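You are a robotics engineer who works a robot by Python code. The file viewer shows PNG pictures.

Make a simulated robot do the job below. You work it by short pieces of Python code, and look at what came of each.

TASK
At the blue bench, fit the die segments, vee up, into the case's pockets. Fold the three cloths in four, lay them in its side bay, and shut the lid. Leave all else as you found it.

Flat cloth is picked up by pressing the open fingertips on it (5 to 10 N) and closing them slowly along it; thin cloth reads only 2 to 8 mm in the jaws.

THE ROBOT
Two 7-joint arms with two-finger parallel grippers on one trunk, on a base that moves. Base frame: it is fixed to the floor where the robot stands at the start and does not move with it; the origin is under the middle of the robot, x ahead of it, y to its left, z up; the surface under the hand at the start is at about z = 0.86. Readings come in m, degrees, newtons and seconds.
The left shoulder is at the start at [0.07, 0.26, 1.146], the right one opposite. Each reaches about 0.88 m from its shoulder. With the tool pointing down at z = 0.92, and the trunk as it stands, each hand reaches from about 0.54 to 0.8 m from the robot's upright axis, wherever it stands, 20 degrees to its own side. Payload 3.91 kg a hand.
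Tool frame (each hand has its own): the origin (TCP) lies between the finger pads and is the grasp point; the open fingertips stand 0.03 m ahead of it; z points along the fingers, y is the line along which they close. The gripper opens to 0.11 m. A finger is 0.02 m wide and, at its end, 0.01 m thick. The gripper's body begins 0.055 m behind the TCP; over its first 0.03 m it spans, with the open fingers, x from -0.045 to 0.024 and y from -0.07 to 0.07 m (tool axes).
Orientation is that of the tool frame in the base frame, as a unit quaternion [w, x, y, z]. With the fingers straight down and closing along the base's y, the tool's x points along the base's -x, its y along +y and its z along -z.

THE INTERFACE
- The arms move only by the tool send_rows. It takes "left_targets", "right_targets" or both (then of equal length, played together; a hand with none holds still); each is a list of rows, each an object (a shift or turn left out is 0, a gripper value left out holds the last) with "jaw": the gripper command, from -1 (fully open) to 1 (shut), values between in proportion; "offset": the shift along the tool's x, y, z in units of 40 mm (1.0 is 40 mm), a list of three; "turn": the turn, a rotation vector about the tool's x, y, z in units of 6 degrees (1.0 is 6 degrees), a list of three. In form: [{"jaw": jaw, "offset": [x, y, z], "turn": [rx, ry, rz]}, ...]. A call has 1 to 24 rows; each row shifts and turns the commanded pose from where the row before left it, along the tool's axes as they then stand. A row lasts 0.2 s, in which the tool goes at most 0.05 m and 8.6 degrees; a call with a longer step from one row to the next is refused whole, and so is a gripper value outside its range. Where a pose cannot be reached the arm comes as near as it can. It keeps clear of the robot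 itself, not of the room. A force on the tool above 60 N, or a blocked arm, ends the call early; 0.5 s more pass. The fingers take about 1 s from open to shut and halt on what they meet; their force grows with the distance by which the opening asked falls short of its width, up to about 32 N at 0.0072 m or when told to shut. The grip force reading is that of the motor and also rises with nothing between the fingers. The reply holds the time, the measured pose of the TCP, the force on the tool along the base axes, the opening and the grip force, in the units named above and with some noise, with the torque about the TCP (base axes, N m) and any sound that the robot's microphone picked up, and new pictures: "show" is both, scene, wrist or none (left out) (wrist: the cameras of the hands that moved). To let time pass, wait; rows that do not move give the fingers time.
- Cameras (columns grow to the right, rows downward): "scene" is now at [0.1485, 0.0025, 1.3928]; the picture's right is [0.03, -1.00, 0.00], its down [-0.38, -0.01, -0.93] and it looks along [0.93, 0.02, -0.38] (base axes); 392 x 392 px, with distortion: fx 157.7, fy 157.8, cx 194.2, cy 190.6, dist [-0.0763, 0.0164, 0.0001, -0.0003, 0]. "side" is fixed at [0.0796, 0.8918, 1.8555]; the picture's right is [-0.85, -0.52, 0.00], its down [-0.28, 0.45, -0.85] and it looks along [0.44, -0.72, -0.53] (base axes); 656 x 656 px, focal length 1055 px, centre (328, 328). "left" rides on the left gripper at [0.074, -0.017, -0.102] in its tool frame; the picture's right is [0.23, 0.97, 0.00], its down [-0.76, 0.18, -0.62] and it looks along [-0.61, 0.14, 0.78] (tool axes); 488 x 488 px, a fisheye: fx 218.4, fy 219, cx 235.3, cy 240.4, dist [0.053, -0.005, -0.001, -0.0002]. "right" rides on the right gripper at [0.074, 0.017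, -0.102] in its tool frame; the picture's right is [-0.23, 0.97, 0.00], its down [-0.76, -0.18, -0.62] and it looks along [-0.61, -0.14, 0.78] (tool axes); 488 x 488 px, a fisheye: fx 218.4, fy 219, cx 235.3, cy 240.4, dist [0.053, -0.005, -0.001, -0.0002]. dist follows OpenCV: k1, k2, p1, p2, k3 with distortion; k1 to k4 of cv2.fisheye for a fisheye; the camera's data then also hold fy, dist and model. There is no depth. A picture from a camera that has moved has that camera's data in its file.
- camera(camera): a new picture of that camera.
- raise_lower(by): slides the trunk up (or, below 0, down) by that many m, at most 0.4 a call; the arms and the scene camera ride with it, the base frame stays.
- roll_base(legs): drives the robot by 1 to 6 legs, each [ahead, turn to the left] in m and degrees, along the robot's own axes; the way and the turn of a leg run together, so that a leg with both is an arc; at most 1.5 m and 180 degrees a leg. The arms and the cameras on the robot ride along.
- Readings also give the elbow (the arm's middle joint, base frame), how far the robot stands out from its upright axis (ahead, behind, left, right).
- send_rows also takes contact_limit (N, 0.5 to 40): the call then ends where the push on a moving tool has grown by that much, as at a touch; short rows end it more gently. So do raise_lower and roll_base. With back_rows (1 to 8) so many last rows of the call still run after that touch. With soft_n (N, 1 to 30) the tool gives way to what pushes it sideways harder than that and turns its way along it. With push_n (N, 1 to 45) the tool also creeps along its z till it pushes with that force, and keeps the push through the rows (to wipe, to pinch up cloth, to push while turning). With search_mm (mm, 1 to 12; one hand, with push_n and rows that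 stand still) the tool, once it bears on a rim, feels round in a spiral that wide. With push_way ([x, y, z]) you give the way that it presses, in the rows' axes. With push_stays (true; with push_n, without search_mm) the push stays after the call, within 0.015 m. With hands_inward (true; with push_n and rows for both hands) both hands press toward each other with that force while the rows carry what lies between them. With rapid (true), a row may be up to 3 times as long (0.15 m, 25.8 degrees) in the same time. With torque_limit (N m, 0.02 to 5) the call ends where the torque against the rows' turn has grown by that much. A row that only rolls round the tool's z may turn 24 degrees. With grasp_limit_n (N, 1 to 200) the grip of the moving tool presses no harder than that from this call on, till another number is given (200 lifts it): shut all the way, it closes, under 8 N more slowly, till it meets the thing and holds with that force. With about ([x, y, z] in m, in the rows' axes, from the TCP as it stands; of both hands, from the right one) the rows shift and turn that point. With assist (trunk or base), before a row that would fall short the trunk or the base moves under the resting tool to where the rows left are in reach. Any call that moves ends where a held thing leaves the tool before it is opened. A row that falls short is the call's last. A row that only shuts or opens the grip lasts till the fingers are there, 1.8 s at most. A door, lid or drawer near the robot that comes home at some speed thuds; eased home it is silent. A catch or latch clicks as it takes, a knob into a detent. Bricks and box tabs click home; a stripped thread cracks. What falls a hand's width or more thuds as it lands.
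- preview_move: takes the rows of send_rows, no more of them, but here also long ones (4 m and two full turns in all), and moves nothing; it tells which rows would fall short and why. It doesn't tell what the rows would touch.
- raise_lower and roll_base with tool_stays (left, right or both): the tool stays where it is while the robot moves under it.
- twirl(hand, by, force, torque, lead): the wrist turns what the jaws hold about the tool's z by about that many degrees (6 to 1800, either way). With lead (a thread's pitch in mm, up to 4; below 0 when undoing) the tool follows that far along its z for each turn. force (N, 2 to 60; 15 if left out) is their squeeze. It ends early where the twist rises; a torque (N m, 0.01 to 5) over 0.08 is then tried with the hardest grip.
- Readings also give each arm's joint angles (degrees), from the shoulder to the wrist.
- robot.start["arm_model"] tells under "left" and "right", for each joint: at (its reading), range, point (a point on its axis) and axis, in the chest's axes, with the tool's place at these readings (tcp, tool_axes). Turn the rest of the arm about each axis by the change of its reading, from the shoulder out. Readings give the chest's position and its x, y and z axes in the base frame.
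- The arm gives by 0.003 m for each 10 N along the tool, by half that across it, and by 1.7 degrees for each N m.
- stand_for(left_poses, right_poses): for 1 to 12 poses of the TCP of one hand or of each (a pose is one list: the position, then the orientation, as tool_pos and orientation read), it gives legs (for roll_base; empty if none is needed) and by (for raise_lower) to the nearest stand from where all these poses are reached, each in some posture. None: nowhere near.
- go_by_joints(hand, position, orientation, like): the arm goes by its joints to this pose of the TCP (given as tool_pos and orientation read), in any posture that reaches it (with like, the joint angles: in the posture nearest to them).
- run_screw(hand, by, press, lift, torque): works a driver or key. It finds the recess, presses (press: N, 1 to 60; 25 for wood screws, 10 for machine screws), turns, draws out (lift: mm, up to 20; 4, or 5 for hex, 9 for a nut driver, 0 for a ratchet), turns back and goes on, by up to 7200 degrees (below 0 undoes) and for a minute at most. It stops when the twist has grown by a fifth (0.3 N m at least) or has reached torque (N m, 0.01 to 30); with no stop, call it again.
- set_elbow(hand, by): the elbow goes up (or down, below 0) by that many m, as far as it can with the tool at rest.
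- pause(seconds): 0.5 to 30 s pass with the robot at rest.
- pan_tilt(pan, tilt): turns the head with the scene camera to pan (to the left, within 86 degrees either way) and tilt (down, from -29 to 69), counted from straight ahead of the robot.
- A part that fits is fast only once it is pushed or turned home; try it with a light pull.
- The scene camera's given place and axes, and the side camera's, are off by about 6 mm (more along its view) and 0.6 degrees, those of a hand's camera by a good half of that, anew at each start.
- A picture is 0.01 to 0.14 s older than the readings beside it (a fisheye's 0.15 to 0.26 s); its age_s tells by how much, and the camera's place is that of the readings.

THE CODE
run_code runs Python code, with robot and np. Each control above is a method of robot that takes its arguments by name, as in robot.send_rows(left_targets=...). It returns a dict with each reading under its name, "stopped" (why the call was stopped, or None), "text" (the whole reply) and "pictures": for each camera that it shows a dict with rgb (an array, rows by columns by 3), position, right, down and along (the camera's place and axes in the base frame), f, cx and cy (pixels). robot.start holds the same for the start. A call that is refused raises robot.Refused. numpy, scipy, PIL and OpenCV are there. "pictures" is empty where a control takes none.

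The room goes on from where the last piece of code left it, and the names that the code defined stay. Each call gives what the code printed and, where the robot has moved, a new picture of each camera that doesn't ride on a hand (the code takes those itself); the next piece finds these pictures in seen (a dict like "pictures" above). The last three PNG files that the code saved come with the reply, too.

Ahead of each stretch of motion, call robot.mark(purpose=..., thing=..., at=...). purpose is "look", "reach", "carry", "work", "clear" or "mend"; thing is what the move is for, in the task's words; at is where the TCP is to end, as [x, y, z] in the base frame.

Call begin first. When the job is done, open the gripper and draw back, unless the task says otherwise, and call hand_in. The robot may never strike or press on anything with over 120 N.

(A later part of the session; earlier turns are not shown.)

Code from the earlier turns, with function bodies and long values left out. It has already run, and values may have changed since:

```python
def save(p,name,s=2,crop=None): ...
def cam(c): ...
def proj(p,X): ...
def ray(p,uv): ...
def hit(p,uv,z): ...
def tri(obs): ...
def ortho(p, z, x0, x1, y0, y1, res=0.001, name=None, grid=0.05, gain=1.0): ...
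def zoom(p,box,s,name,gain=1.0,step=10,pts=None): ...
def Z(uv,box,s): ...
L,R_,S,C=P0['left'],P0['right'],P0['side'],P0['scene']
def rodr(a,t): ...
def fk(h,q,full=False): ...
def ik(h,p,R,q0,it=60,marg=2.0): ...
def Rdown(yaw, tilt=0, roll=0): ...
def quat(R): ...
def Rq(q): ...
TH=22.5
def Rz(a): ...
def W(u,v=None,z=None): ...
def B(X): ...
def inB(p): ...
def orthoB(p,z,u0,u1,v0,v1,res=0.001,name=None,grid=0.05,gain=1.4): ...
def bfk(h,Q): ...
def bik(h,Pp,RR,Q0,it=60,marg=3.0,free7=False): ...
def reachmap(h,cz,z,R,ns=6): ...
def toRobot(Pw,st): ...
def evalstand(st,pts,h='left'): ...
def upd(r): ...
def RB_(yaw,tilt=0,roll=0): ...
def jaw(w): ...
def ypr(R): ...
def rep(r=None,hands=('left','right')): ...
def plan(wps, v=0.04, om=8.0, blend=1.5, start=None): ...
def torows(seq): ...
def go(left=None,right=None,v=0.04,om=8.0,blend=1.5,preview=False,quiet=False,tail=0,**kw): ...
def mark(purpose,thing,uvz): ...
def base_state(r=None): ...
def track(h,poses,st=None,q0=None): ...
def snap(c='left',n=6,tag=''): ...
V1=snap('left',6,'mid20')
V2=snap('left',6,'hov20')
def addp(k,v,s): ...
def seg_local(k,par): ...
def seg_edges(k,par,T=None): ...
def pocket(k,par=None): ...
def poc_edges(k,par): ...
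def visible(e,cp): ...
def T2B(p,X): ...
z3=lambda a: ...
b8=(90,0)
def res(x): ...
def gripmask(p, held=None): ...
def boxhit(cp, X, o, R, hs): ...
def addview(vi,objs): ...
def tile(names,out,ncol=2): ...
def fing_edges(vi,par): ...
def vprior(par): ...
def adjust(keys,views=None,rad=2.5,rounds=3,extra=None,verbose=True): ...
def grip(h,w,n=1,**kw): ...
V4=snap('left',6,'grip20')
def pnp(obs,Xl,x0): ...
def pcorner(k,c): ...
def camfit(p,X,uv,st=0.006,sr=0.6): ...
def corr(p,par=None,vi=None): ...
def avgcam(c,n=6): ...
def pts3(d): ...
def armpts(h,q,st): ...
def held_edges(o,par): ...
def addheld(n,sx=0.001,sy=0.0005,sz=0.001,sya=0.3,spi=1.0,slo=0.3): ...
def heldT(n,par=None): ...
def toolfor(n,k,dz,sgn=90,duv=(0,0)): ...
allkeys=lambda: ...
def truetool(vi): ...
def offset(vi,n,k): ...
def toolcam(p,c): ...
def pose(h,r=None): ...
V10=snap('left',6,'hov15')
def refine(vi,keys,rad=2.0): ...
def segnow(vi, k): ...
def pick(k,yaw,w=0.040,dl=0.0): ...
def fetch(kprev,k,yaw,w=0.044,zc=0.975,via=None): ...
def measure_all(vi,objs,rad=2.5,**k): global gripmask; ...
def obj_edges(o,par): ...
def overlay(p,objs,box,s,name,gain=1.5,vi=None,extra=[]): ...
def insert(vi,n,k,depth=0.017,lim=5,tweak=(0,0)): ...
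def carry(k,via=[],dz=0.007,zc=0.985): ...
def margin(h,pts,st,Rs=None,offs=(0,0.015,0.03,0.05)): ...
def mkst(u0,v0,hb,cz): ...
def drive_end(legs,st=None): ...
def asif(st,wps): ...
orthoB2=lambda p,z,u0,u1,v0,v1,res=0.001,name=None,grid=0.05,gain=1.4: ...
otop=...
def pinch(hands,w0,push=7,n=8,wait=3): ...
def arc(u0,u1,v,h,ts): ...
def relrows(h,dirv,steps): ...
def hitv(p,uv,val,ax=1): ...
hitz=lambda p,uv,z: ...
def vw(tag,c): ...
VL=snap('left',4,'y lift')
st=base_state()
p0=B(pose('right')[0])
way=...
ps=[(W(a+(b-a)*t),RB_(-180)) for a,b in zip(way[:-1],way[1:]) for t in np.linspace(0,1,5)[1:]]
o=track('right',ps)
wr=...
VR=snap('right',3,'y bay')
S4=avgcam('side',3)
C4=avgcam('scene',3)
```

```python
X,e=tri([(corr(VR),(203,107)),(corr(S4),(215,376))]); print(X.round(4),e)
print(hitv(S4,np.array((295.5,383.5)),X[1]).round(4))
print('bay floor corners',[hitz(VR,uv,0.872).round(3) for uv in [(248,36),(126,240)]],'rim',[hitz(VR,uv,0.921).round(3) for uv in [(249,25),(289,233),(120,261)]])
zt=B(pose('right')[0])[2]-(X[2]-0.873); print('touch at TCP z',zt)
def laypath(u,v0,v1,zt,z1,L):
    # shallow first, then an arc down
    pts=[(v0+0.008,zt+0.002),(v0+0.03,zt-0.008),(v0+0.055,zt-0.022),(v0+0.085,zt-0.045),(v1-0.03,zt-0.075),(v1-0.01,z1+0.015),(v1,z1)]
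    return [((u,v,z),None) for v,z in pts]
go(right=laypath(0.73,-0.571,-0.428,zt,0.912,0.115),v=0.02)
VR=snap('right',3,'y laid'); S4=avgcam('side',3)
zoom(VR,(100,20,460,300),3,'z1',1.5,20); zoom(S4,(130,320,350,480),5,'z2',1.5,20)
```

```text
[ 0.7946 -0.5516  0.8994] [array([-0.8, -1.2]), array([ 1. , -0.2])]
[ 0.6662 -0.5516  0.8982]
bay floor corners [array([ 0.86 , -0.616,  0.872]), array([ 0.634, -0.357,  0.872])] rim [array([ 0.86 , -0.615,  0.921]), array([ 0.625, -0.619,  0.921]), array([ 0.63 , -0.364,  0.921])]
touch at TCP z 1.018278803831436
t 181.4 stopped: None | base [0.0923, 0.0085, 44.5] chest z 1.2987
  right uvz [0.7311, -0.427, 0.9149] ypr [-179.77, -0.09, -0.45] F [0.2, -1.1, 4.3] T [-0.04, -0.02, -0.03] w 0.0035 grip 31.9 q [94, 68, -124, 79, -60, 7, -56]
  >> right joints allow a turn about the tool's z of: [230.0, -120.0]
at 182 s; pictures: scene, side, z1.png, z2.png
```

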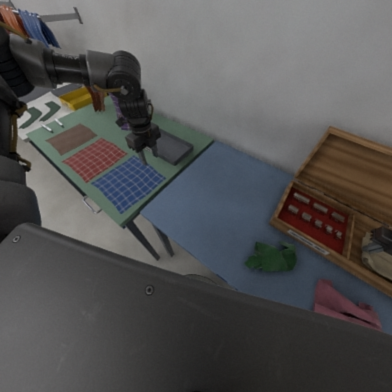

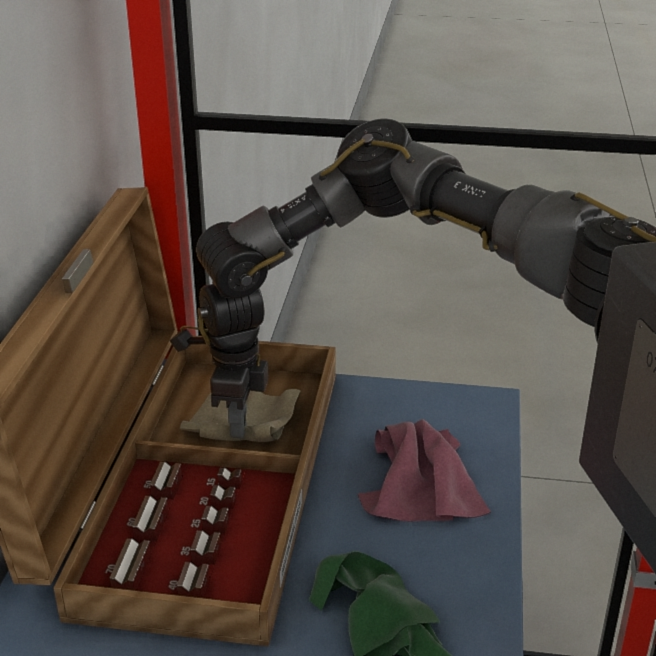

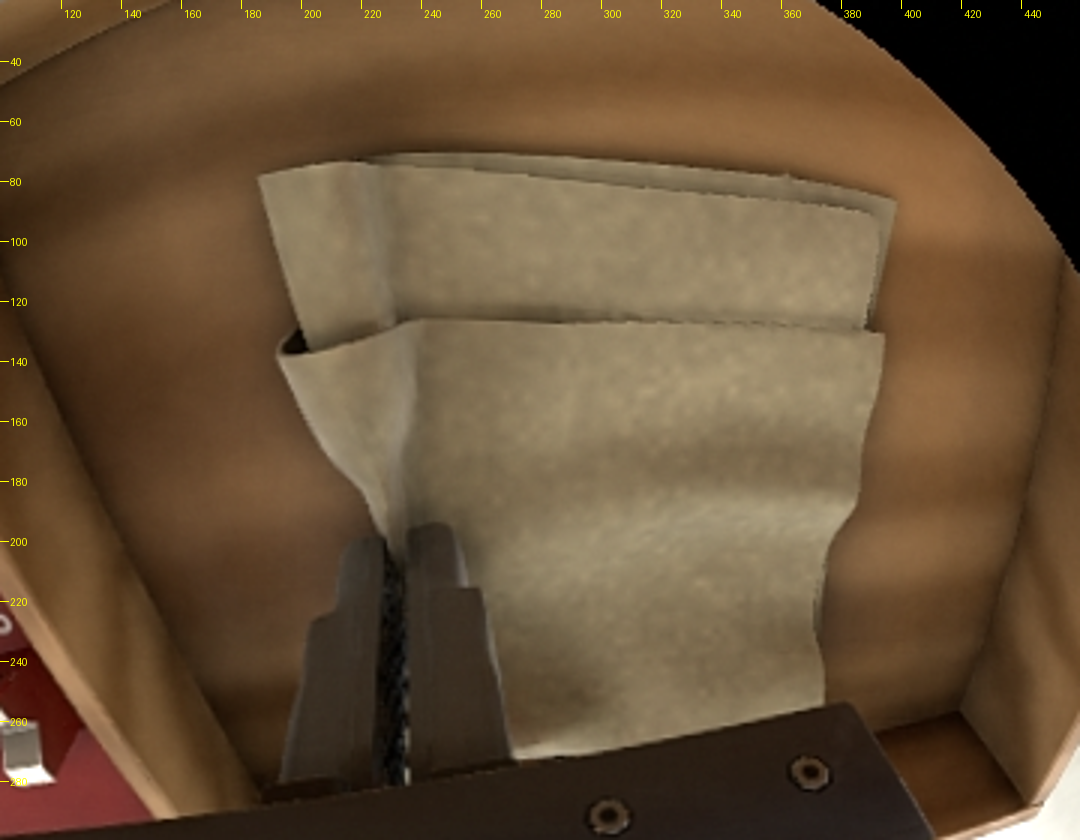

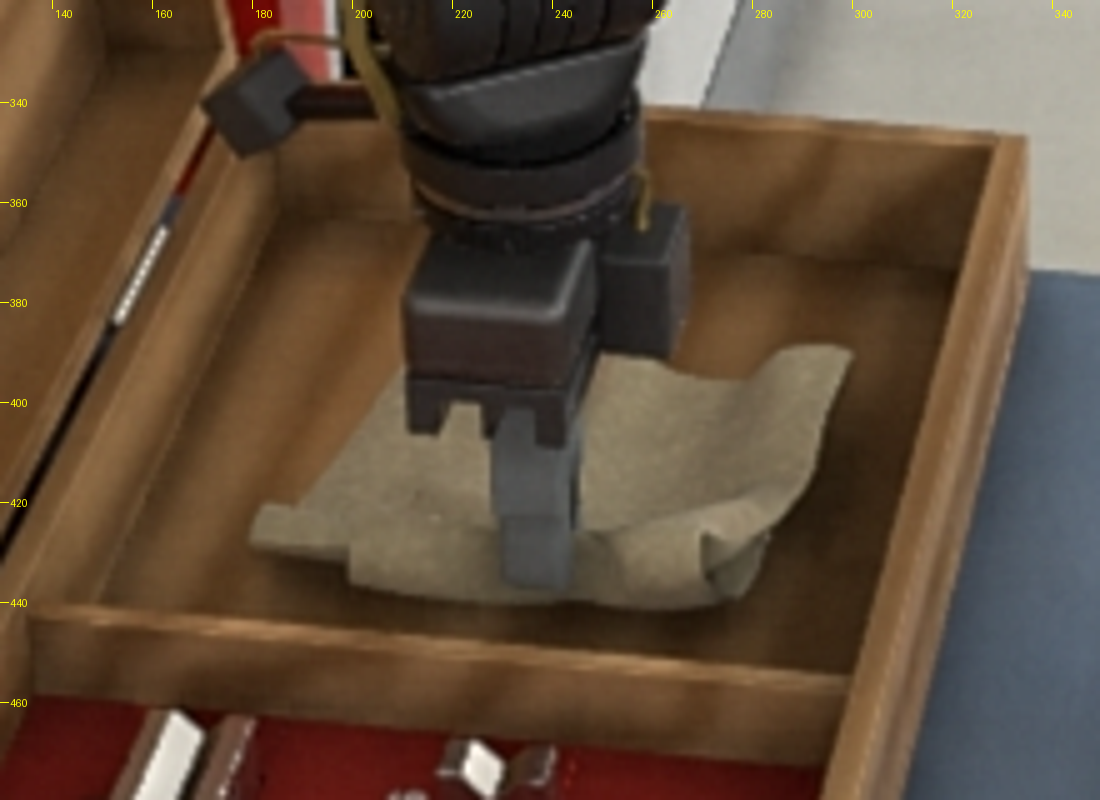

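```python
mark('clear','yellow cloth',(0.72,-0.41,1.0))
steps=[(0.0,0.001,0.024),(0.008,0.003,0.044),(0.018,0.007,0.044),(0.026,0.018,0.044),(0.028,0.04,0.044),(0.028,0.07,0.044),(0.028,0.095,0.044)]
r=upd(robot.send_rows(right_targets=relrows('right',(0,1),steps))); rep(r,['right'])
VR=snap('right',4,'y in bay'); S4=avgcam('side',3)
otop(VR,0.878,(0.74,-0.48),0.14,'z1',res=0.0003,grid=0.05); zoom(S4,(130,320,350,480),5,'z2',1.5,20)
zoom(VR,(0,0,488,330),3,'z3',1.5,20)
```

```text
t 183.5 stopped: None | base [0.0923, 0.0085, 44.5] chest z 1.3005
  right uvz [0.7312, -0.3992, 1.0083] ypr [-179.77, -0.09, -0.45] F [-0.3, -0.1, 0.1] T [0.03, -0.03, -0.01] w 0.0435 grip 0.1 q [107, 70, -121, 87, -75, 7, -52]
  >> right joints allow a turn about the tool's z of: [220.0, -120.0]
at 183 s; pictures: scene, side, z1.png, z2.png, z3.png
```

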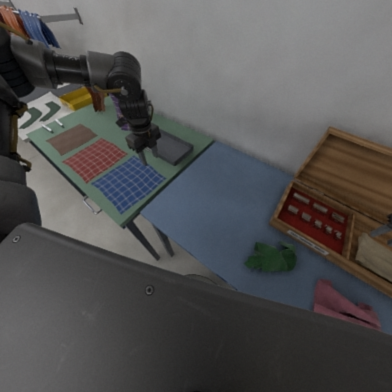

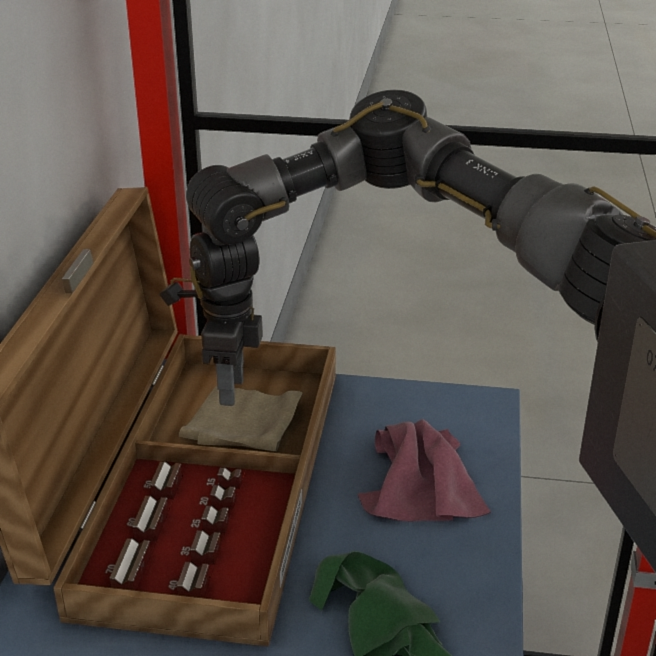

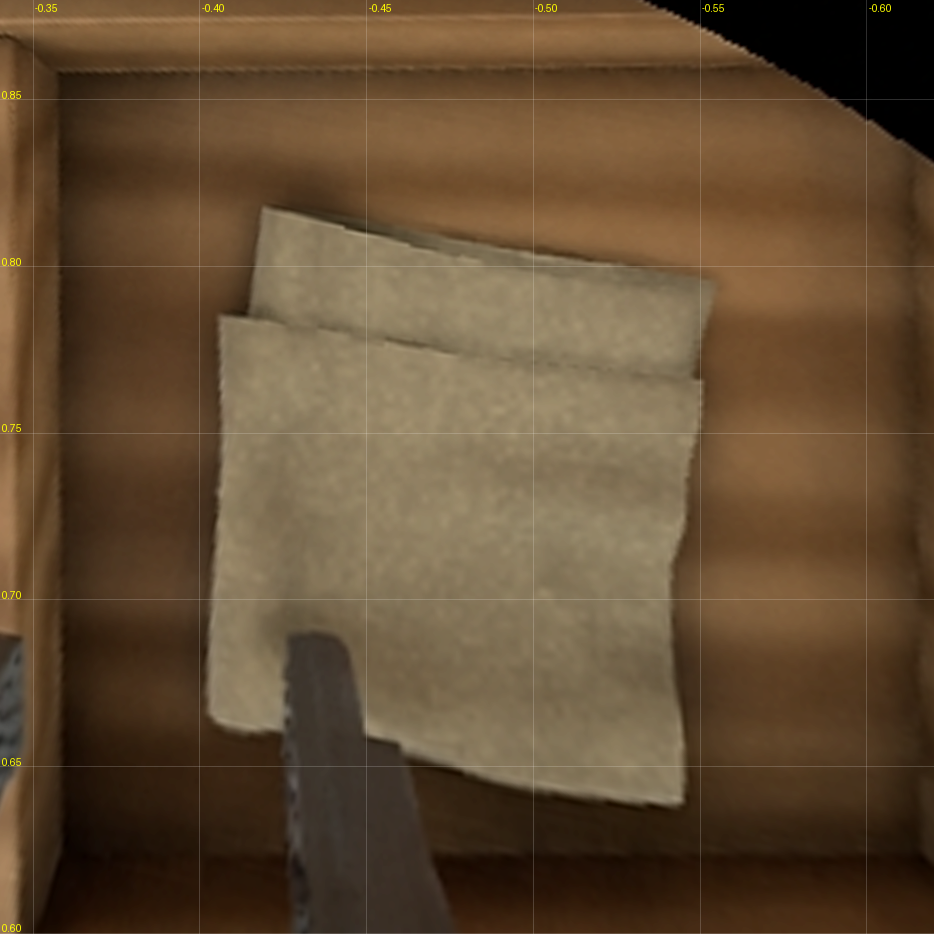

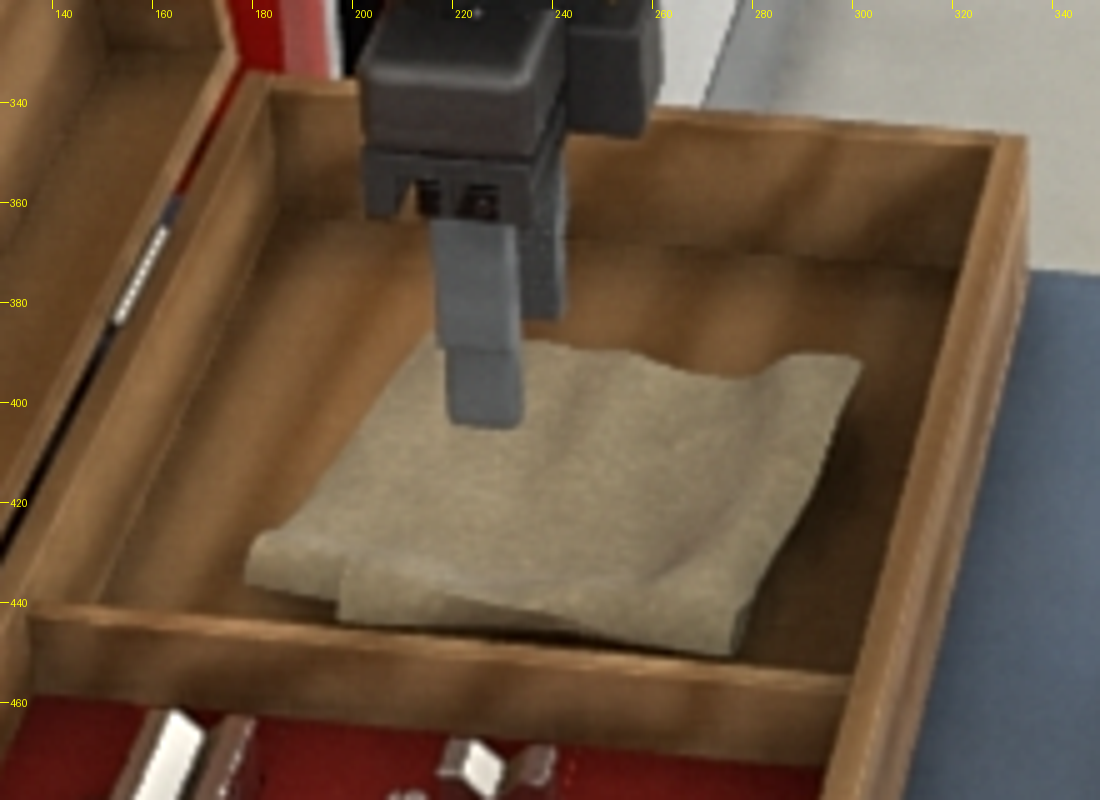

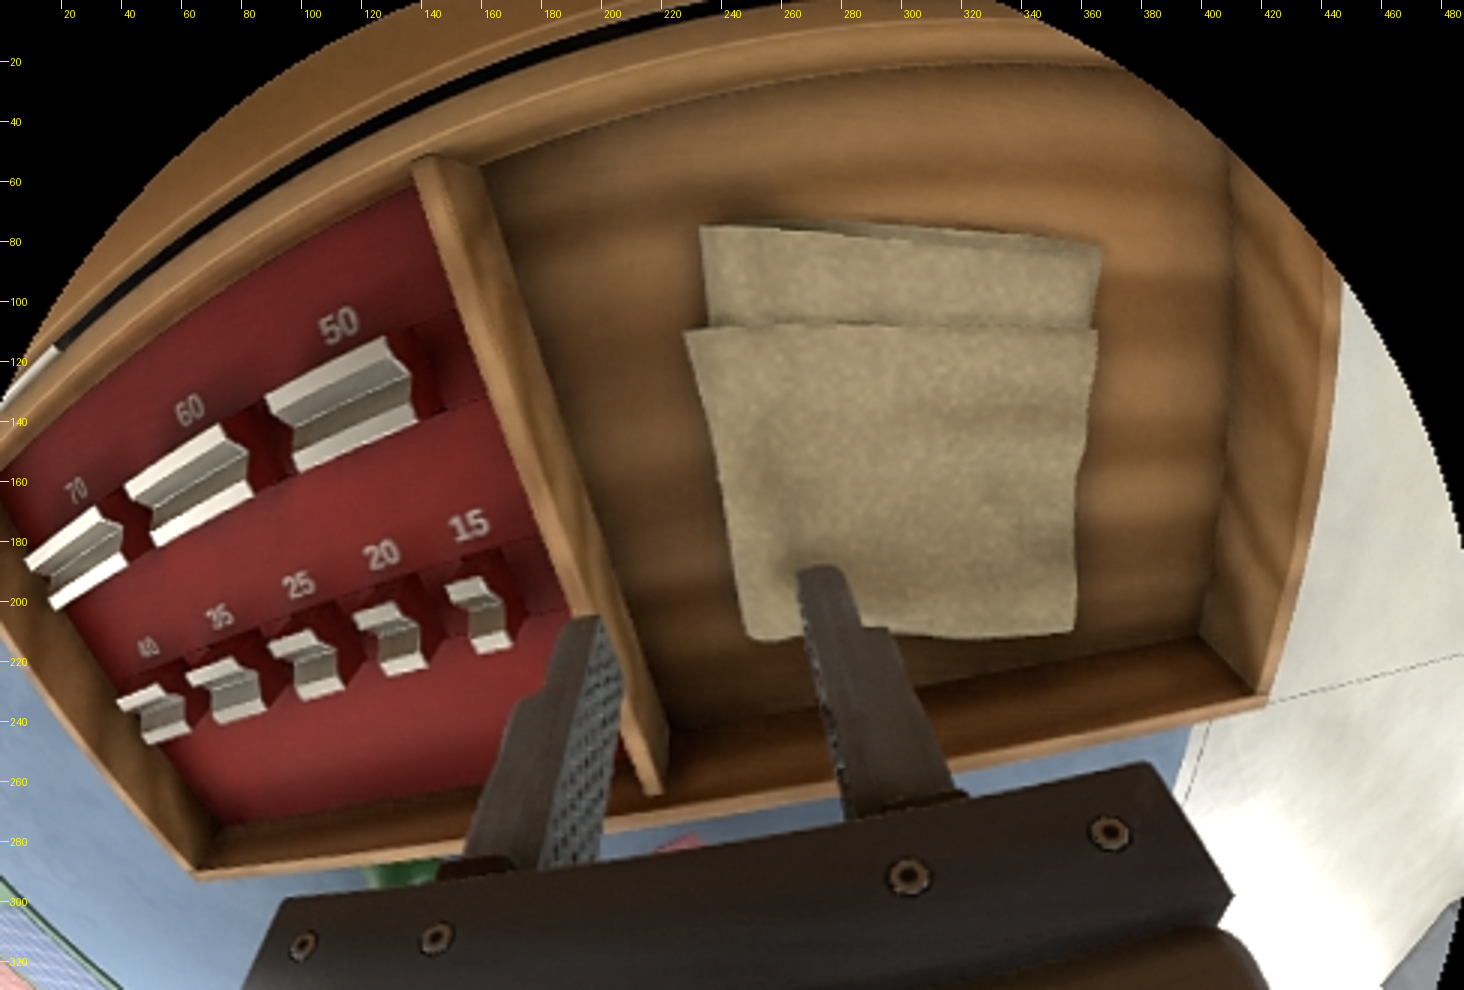

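```python
zoom(vw('hov20','left'),(230,105,450,260),6,'z1',2.0,20)
zoom(vw('hov15','left'),(200,90,440,290),6,'z2',2.0,20)
S5=avgcam('side',8)
zoom(S5,(300,540,470,656),8,'z3',2.0,20)
```

```text
at 183 s; pictures: z1.png, z2.png, z3.png
```

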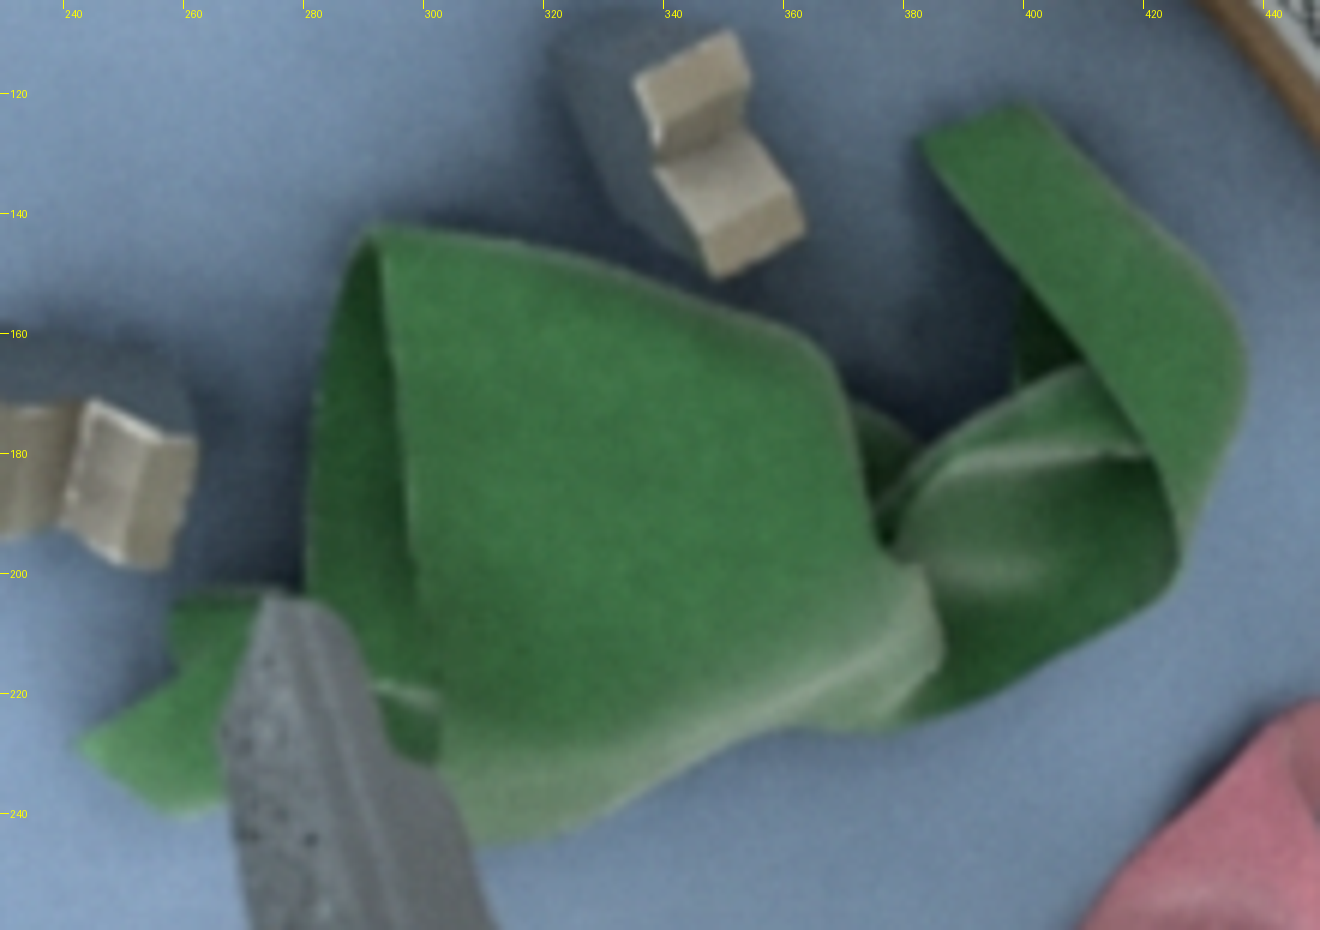

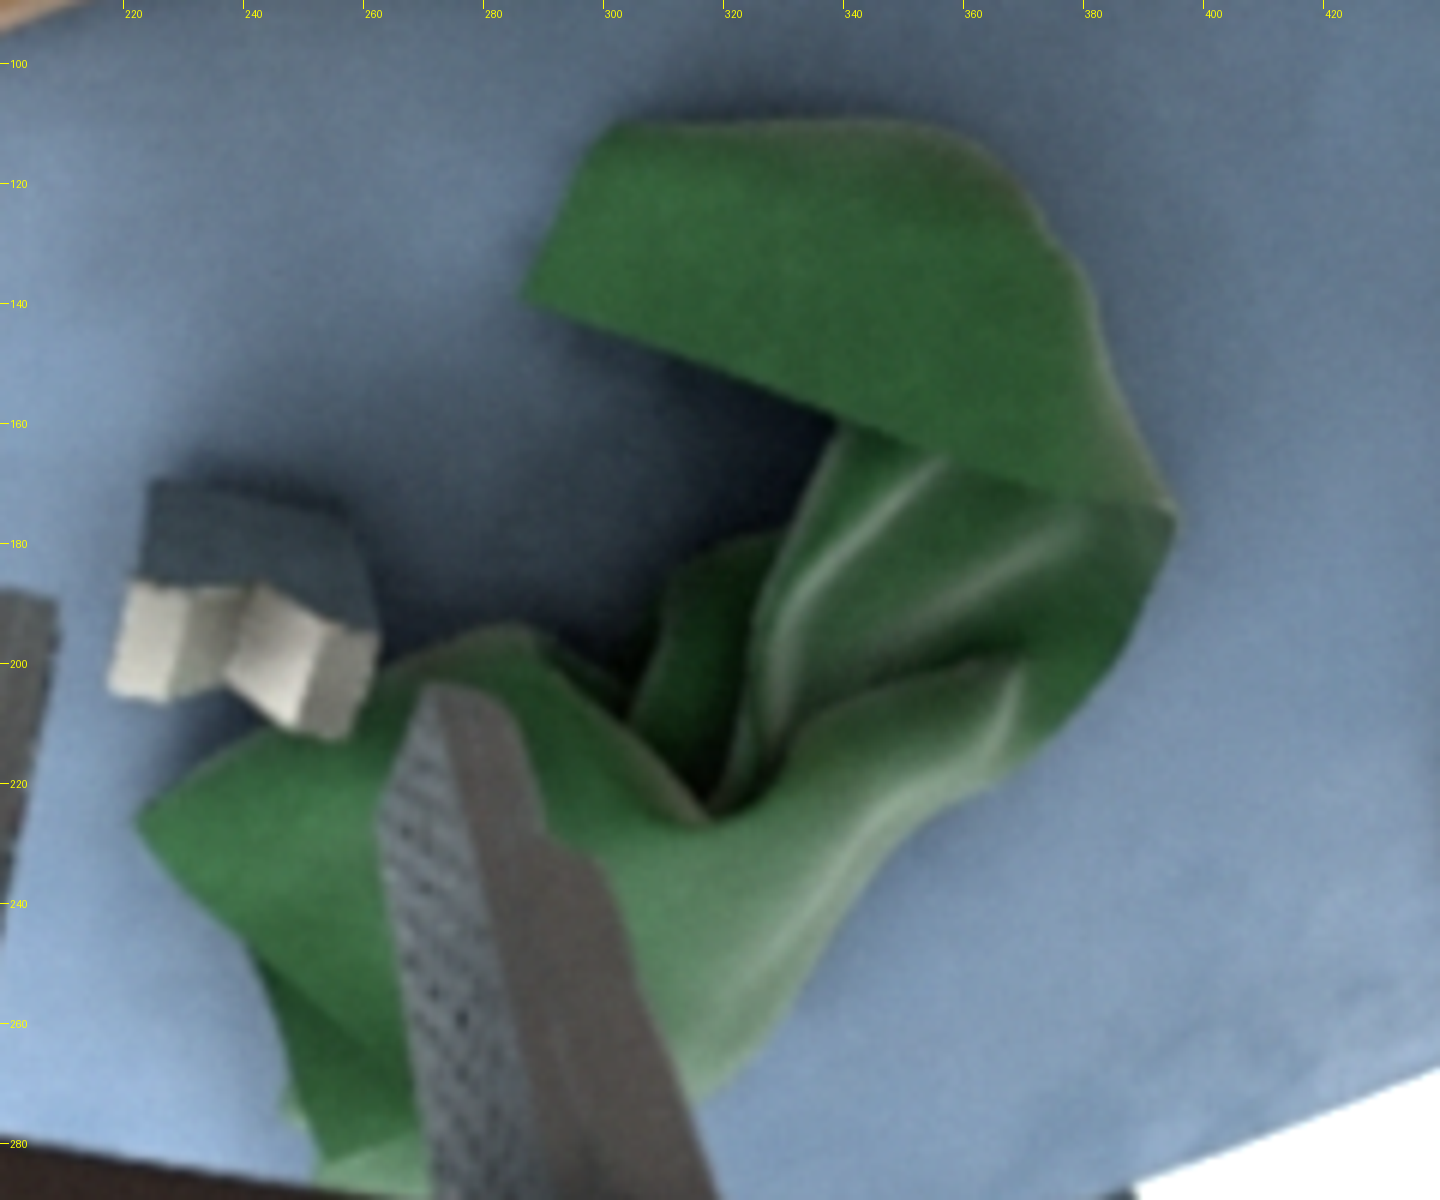

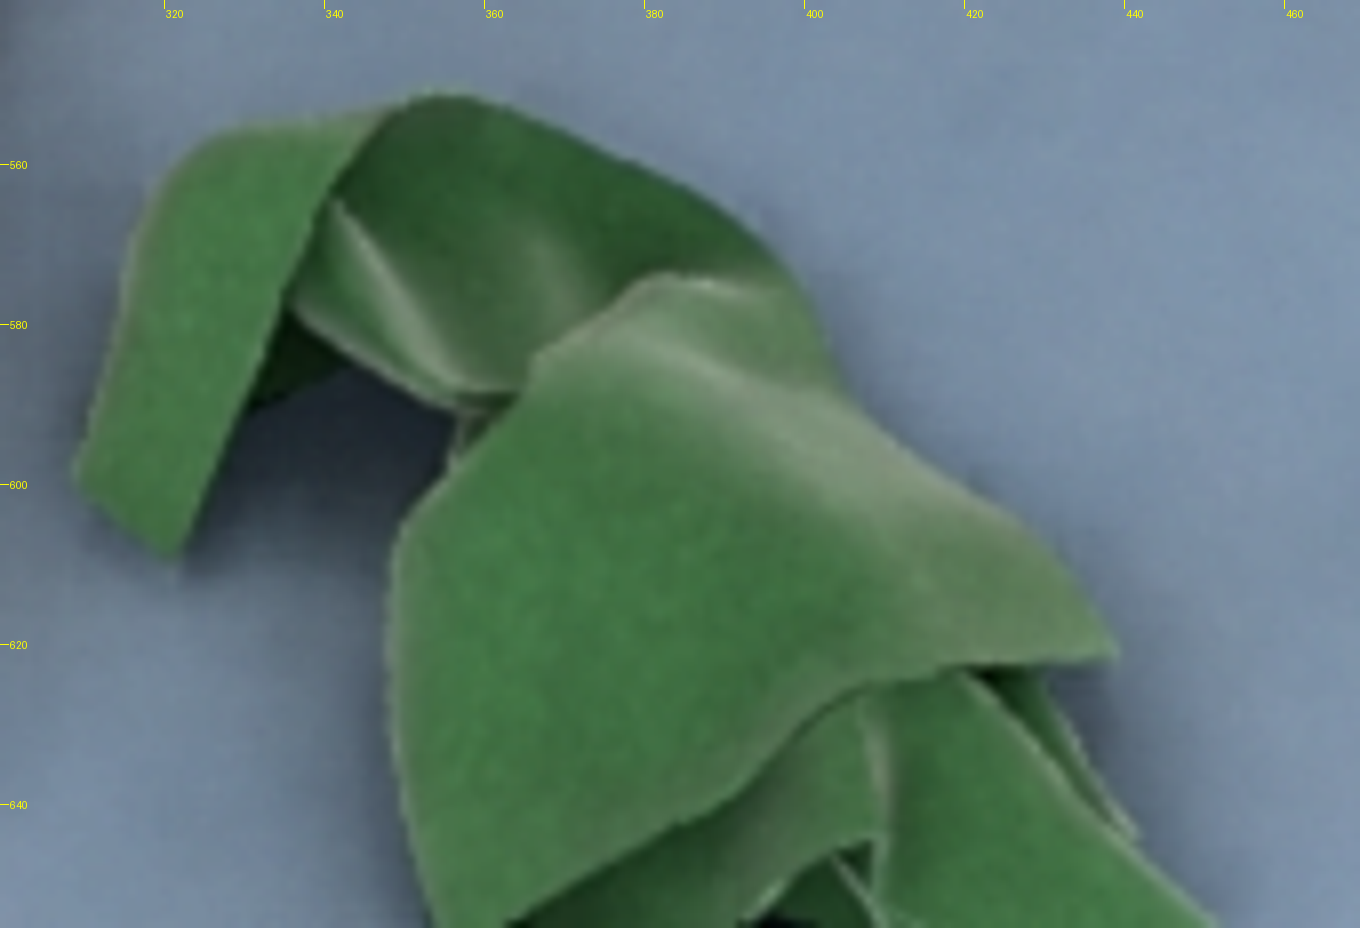

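```python
q2,q10,qS5,qL,q1=corr(V2,vi=3),corr(V10),corr(S5),corr(L,vi=0),corr(V1,vi=2)
zs=lambda a:Z(a,(300,540),8); z10=lambda a:Z(a,(200,90),6); z2=lambda a:Z(a,(230,105),6)
pts3({'G1':[(q10,z10((520,297))),(qS5,zs((178,567))),(q2,z2((918,143)))],
'P2':[(q10,z10((615,124))),(qS5,zs((72,472))),(q2,z2((1025,102)))],
'loop':[(q10,z10((1178,515))),(qS5,zs((420,97))),(q2,z2((1180,560)))],
'G2':[(qS5,zs((1122,657))),(q2,z2((480,846))),(qL,Z((432,254),b8,8))],
'tipN':[(q2,z2((76,745))),(qL,Z((728,128),b8,8)),(q1,z3((447,538)))]})
zoom(V1,(135,165,275,275),9,'z1',2.0,20); zoom(R_,(305,115,385,205),12,'z2',1.8,10); zoom(V4,(230,150,420,290),7,'z3',2.0,20)
```

```text
G1 [ 0.5582 -0.123   0.863 ] [[-0.7, -0.5], [-0.0, -0.2], [-0.0, 0.6]]
P2 [ 0.577  -0.1404  0.8611] [[-1.4, -0.9], [0.6, 0.8], [1.5, 1.0]]
loop [ 0.529  -0.1882  0.9047] [[-4.3, -2.9], [0.3, -0.5], [1.2, 2.9]]
G2 [ 0.4136 -0.1149  0.8773] [[-0.9, -1.3], [-4.3, -0.4], [-1.6, 1.0]]
tipN [ 0.4009 -0.044   0.8681] [[-0.2, -0.1], [0.0, -0.3], [0.4, 0.2]]
at 183 s; pictures: z1.png, z2.png, z3.png
```

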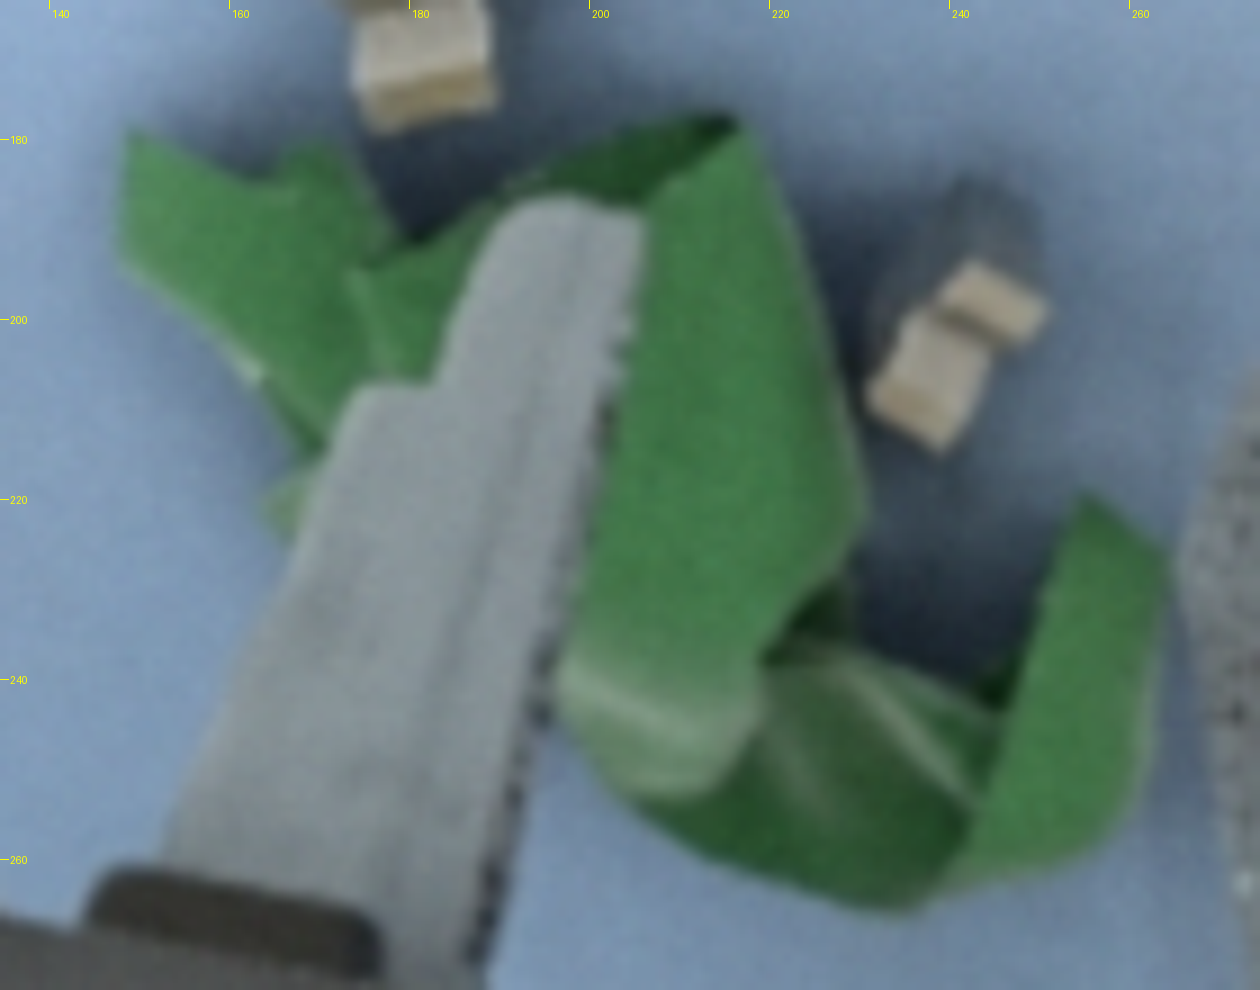

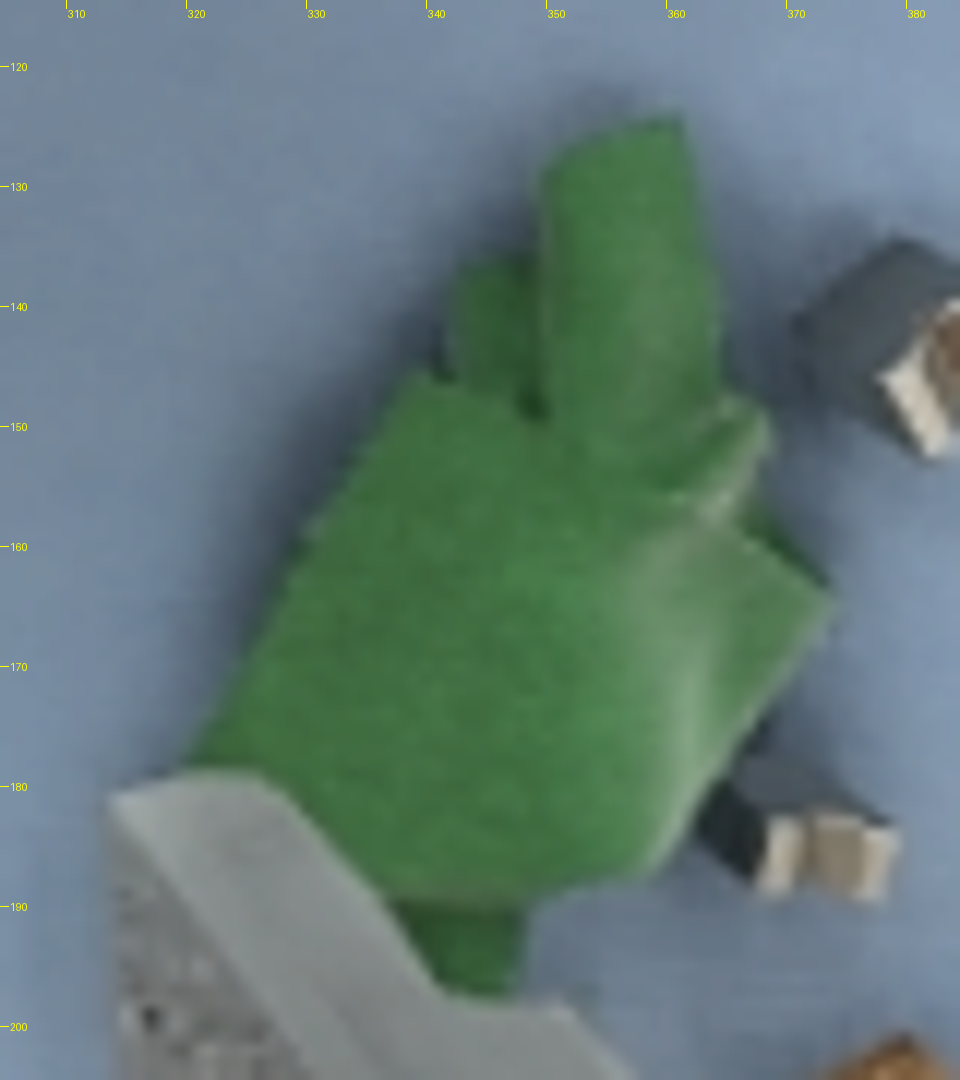

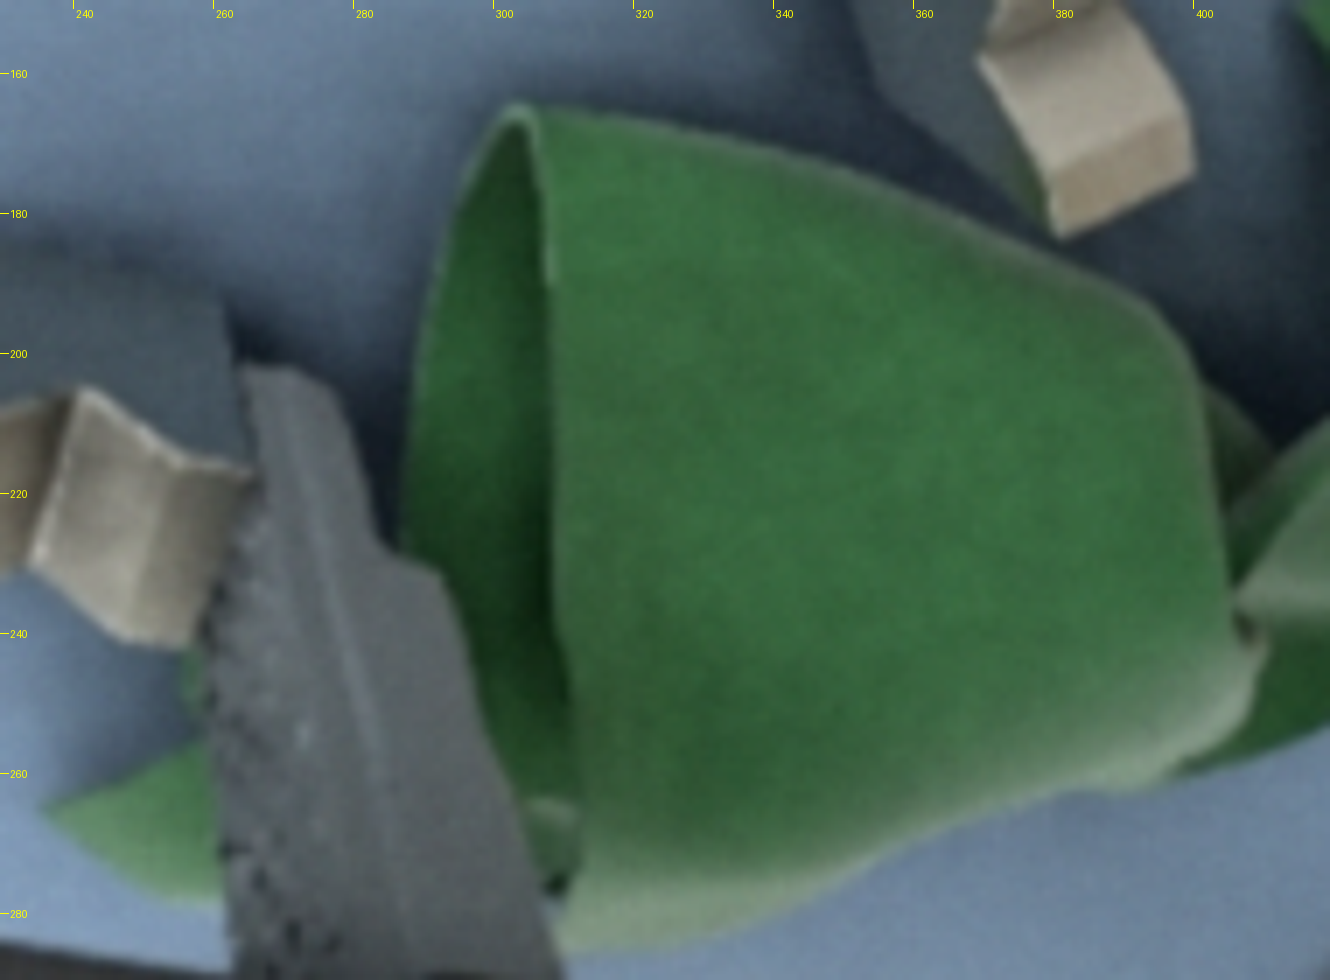

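```python
st=base_state()
def tipto(tip,R): return np.array(tip)-0.03*B(R[:,2])
for hb,tl in ((-8,0),(-8,15)):
    s2=(st[0],st[1],TH+hb,st[3])
    Rr=RB_(0,tl); Rl=RB_(-109)
    wl=[((0.62,0.0,1.05),RB_(-115)),((0.60,-0.06,1.03),RB_(-112)),((0.564,-0.137,0.96),Rl),((0.564,-0.137,0.891),Rl)]
    wr=[((0.5,-0.36,1.05),RB_(-130)),((0.42,-0.17,1.0),RB_(-50,tl)),(tipto((0.432,-0.117,0.93),Rr),Rr),(tipto((0.432,-0.117,0.872),Rr),Rr)]
    go(left=asif(s2,wl),right=asif(s2,wr),preview=True)
    for h,w in (('left',wl),('right',wr)):
        q,e=track(h,[(W(a[0]),a[1]) for a in w],s2)[-1]; print(h,q.round(),round(e,4),{a:b.round(2).tolist() for a,b in armpts(h,q,s2).items()})
```

```text
30 rows; every row is in reach
left [  87.  -11. -120.   76.  -61.    4.   78.] 0.0 {'elbow': [0.54, 0.07, 1.27], 'j5': [0.56, -0.14, 1.16], 'wrist': [0.56, -0.14, 1.08], 'cam': [0.57, -0.06, 0.99]}
right [  87.   -0. -118.  116.  -66.  -14. -164.] 0.0 {'elbow': [0.5, -0.32, 1.27], 'j5': [0.45, -0.11, 1.17], 'wrist': [0.43, -0.12, 1.09], 'cam': [0.36, -0.1, 1.0]}
30 rows; every row is in reach
left [  87.  -11. -120.   76.  -61.    4.   78.] 0.0 {'elbow': [0.54, 0.07, 1.27], 'j5': [0.56, -0.14, 1.16], 'wrist': [0.56, -0.14, 1.08], 'cam': [0.57, -0.06, 0.99]}
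right [  85.   -7. -121.  124.  -75.  -33. -146.] 0.0 {'elbow': [0.5, -0.28, 1.25], 'j5': [0.39, -0.09, 1.16], 'wrist': [0.38, -0.12, 1.08], 'cam': [0.33, -0.1, 0.98]}
at 183 s; pictures: scene, side
```

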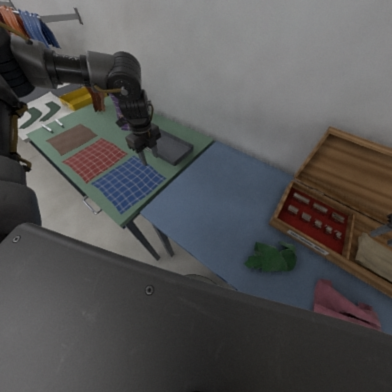

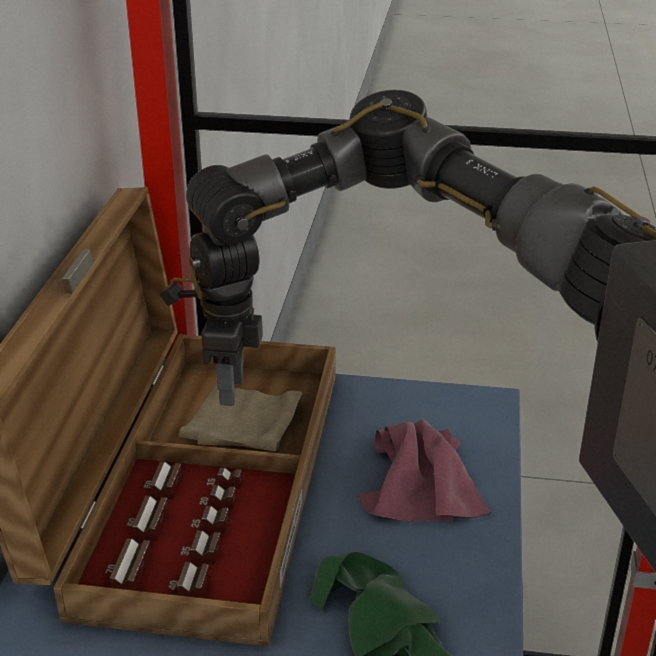

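```python
mark('reach','green cloth',(0.424,-0.117,0.901))
go(right=[((0.66,-0.385,1.025),RB_(-165),0.04),((0.56,-0.33,1.03),RB_(-130),0.038)])
VP=snap('right',6,'pink pass')
go(right=[((0.46,-0.17,1.02),RB_(-50,5),0.038)])
r=upd(robot.roll_base(legs=[[0,-30]],tool_stays='right')); rep()
zoom(VP,(0,100,330,330),4,'z1',1.6,20)
```

```text
t 185.6 stopped: None | base [0.0923, 0.0085, 44.5] chest z 1.3004
  right uvz [0.5613, -0.3288, 1.0311] ypr [-130.0, 0.02, -0.16] F [0.3, -0.3, 0.0] T [0.05, 0.03, -0.02] w 0.0375 grip 0.0 q [112, 80, -116, 135, -84, 0, -64]
  >> right joints allow a turn about the tool's z of: [230.0, -100.0]
t 187.3 stopped: None | base [0.0923, 0.0085, 44.5] chest z 1.3003
  right uvz [0.5295, -0.2776, 1.0276] ypr [-104.64, 1.35, 0.72] F [-0.0, -0.3, -0.3] T [0.05, -0.01, -0.01] w 0.0375 grip 0.0 q [128, 61, -146, 144, -65, -6, -70]
  >> right hand out of reach, approached as far as the arm can: row 5 (row 5: joint 3, 4 at its end (1 is at the shoulder); short by 0.016 m and 7.0 degrees) | right joints allow a turn about the tool's z of: [240.0, -100.0]
t 192.5 stopped: None | base [0.0947, 0.009, 13.8] chest z 1.3002
  left uvz [0.6411, 0.1952, 1.0994] ypr [-120.53, 0.08, 0.09] F [0.3, -0.0, -0.1] T [0.0, 0.03, -0.01] w 0.0459 grip 0.1 q [116, 39, -119, 108, -72, 15, 44]
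  right uvz [0.5264, -0.2833, 1.0275] ypr [-105.37, 1.25, 0.49] F [-0.3, -0.1, -0.2] T [0.01, -0.04, -0.01] w 0.0375 grip 0.1 q [114, 20, -129, 116, -55, 7, -83]
at 193 s; pictures: scene, side, z1.png
```

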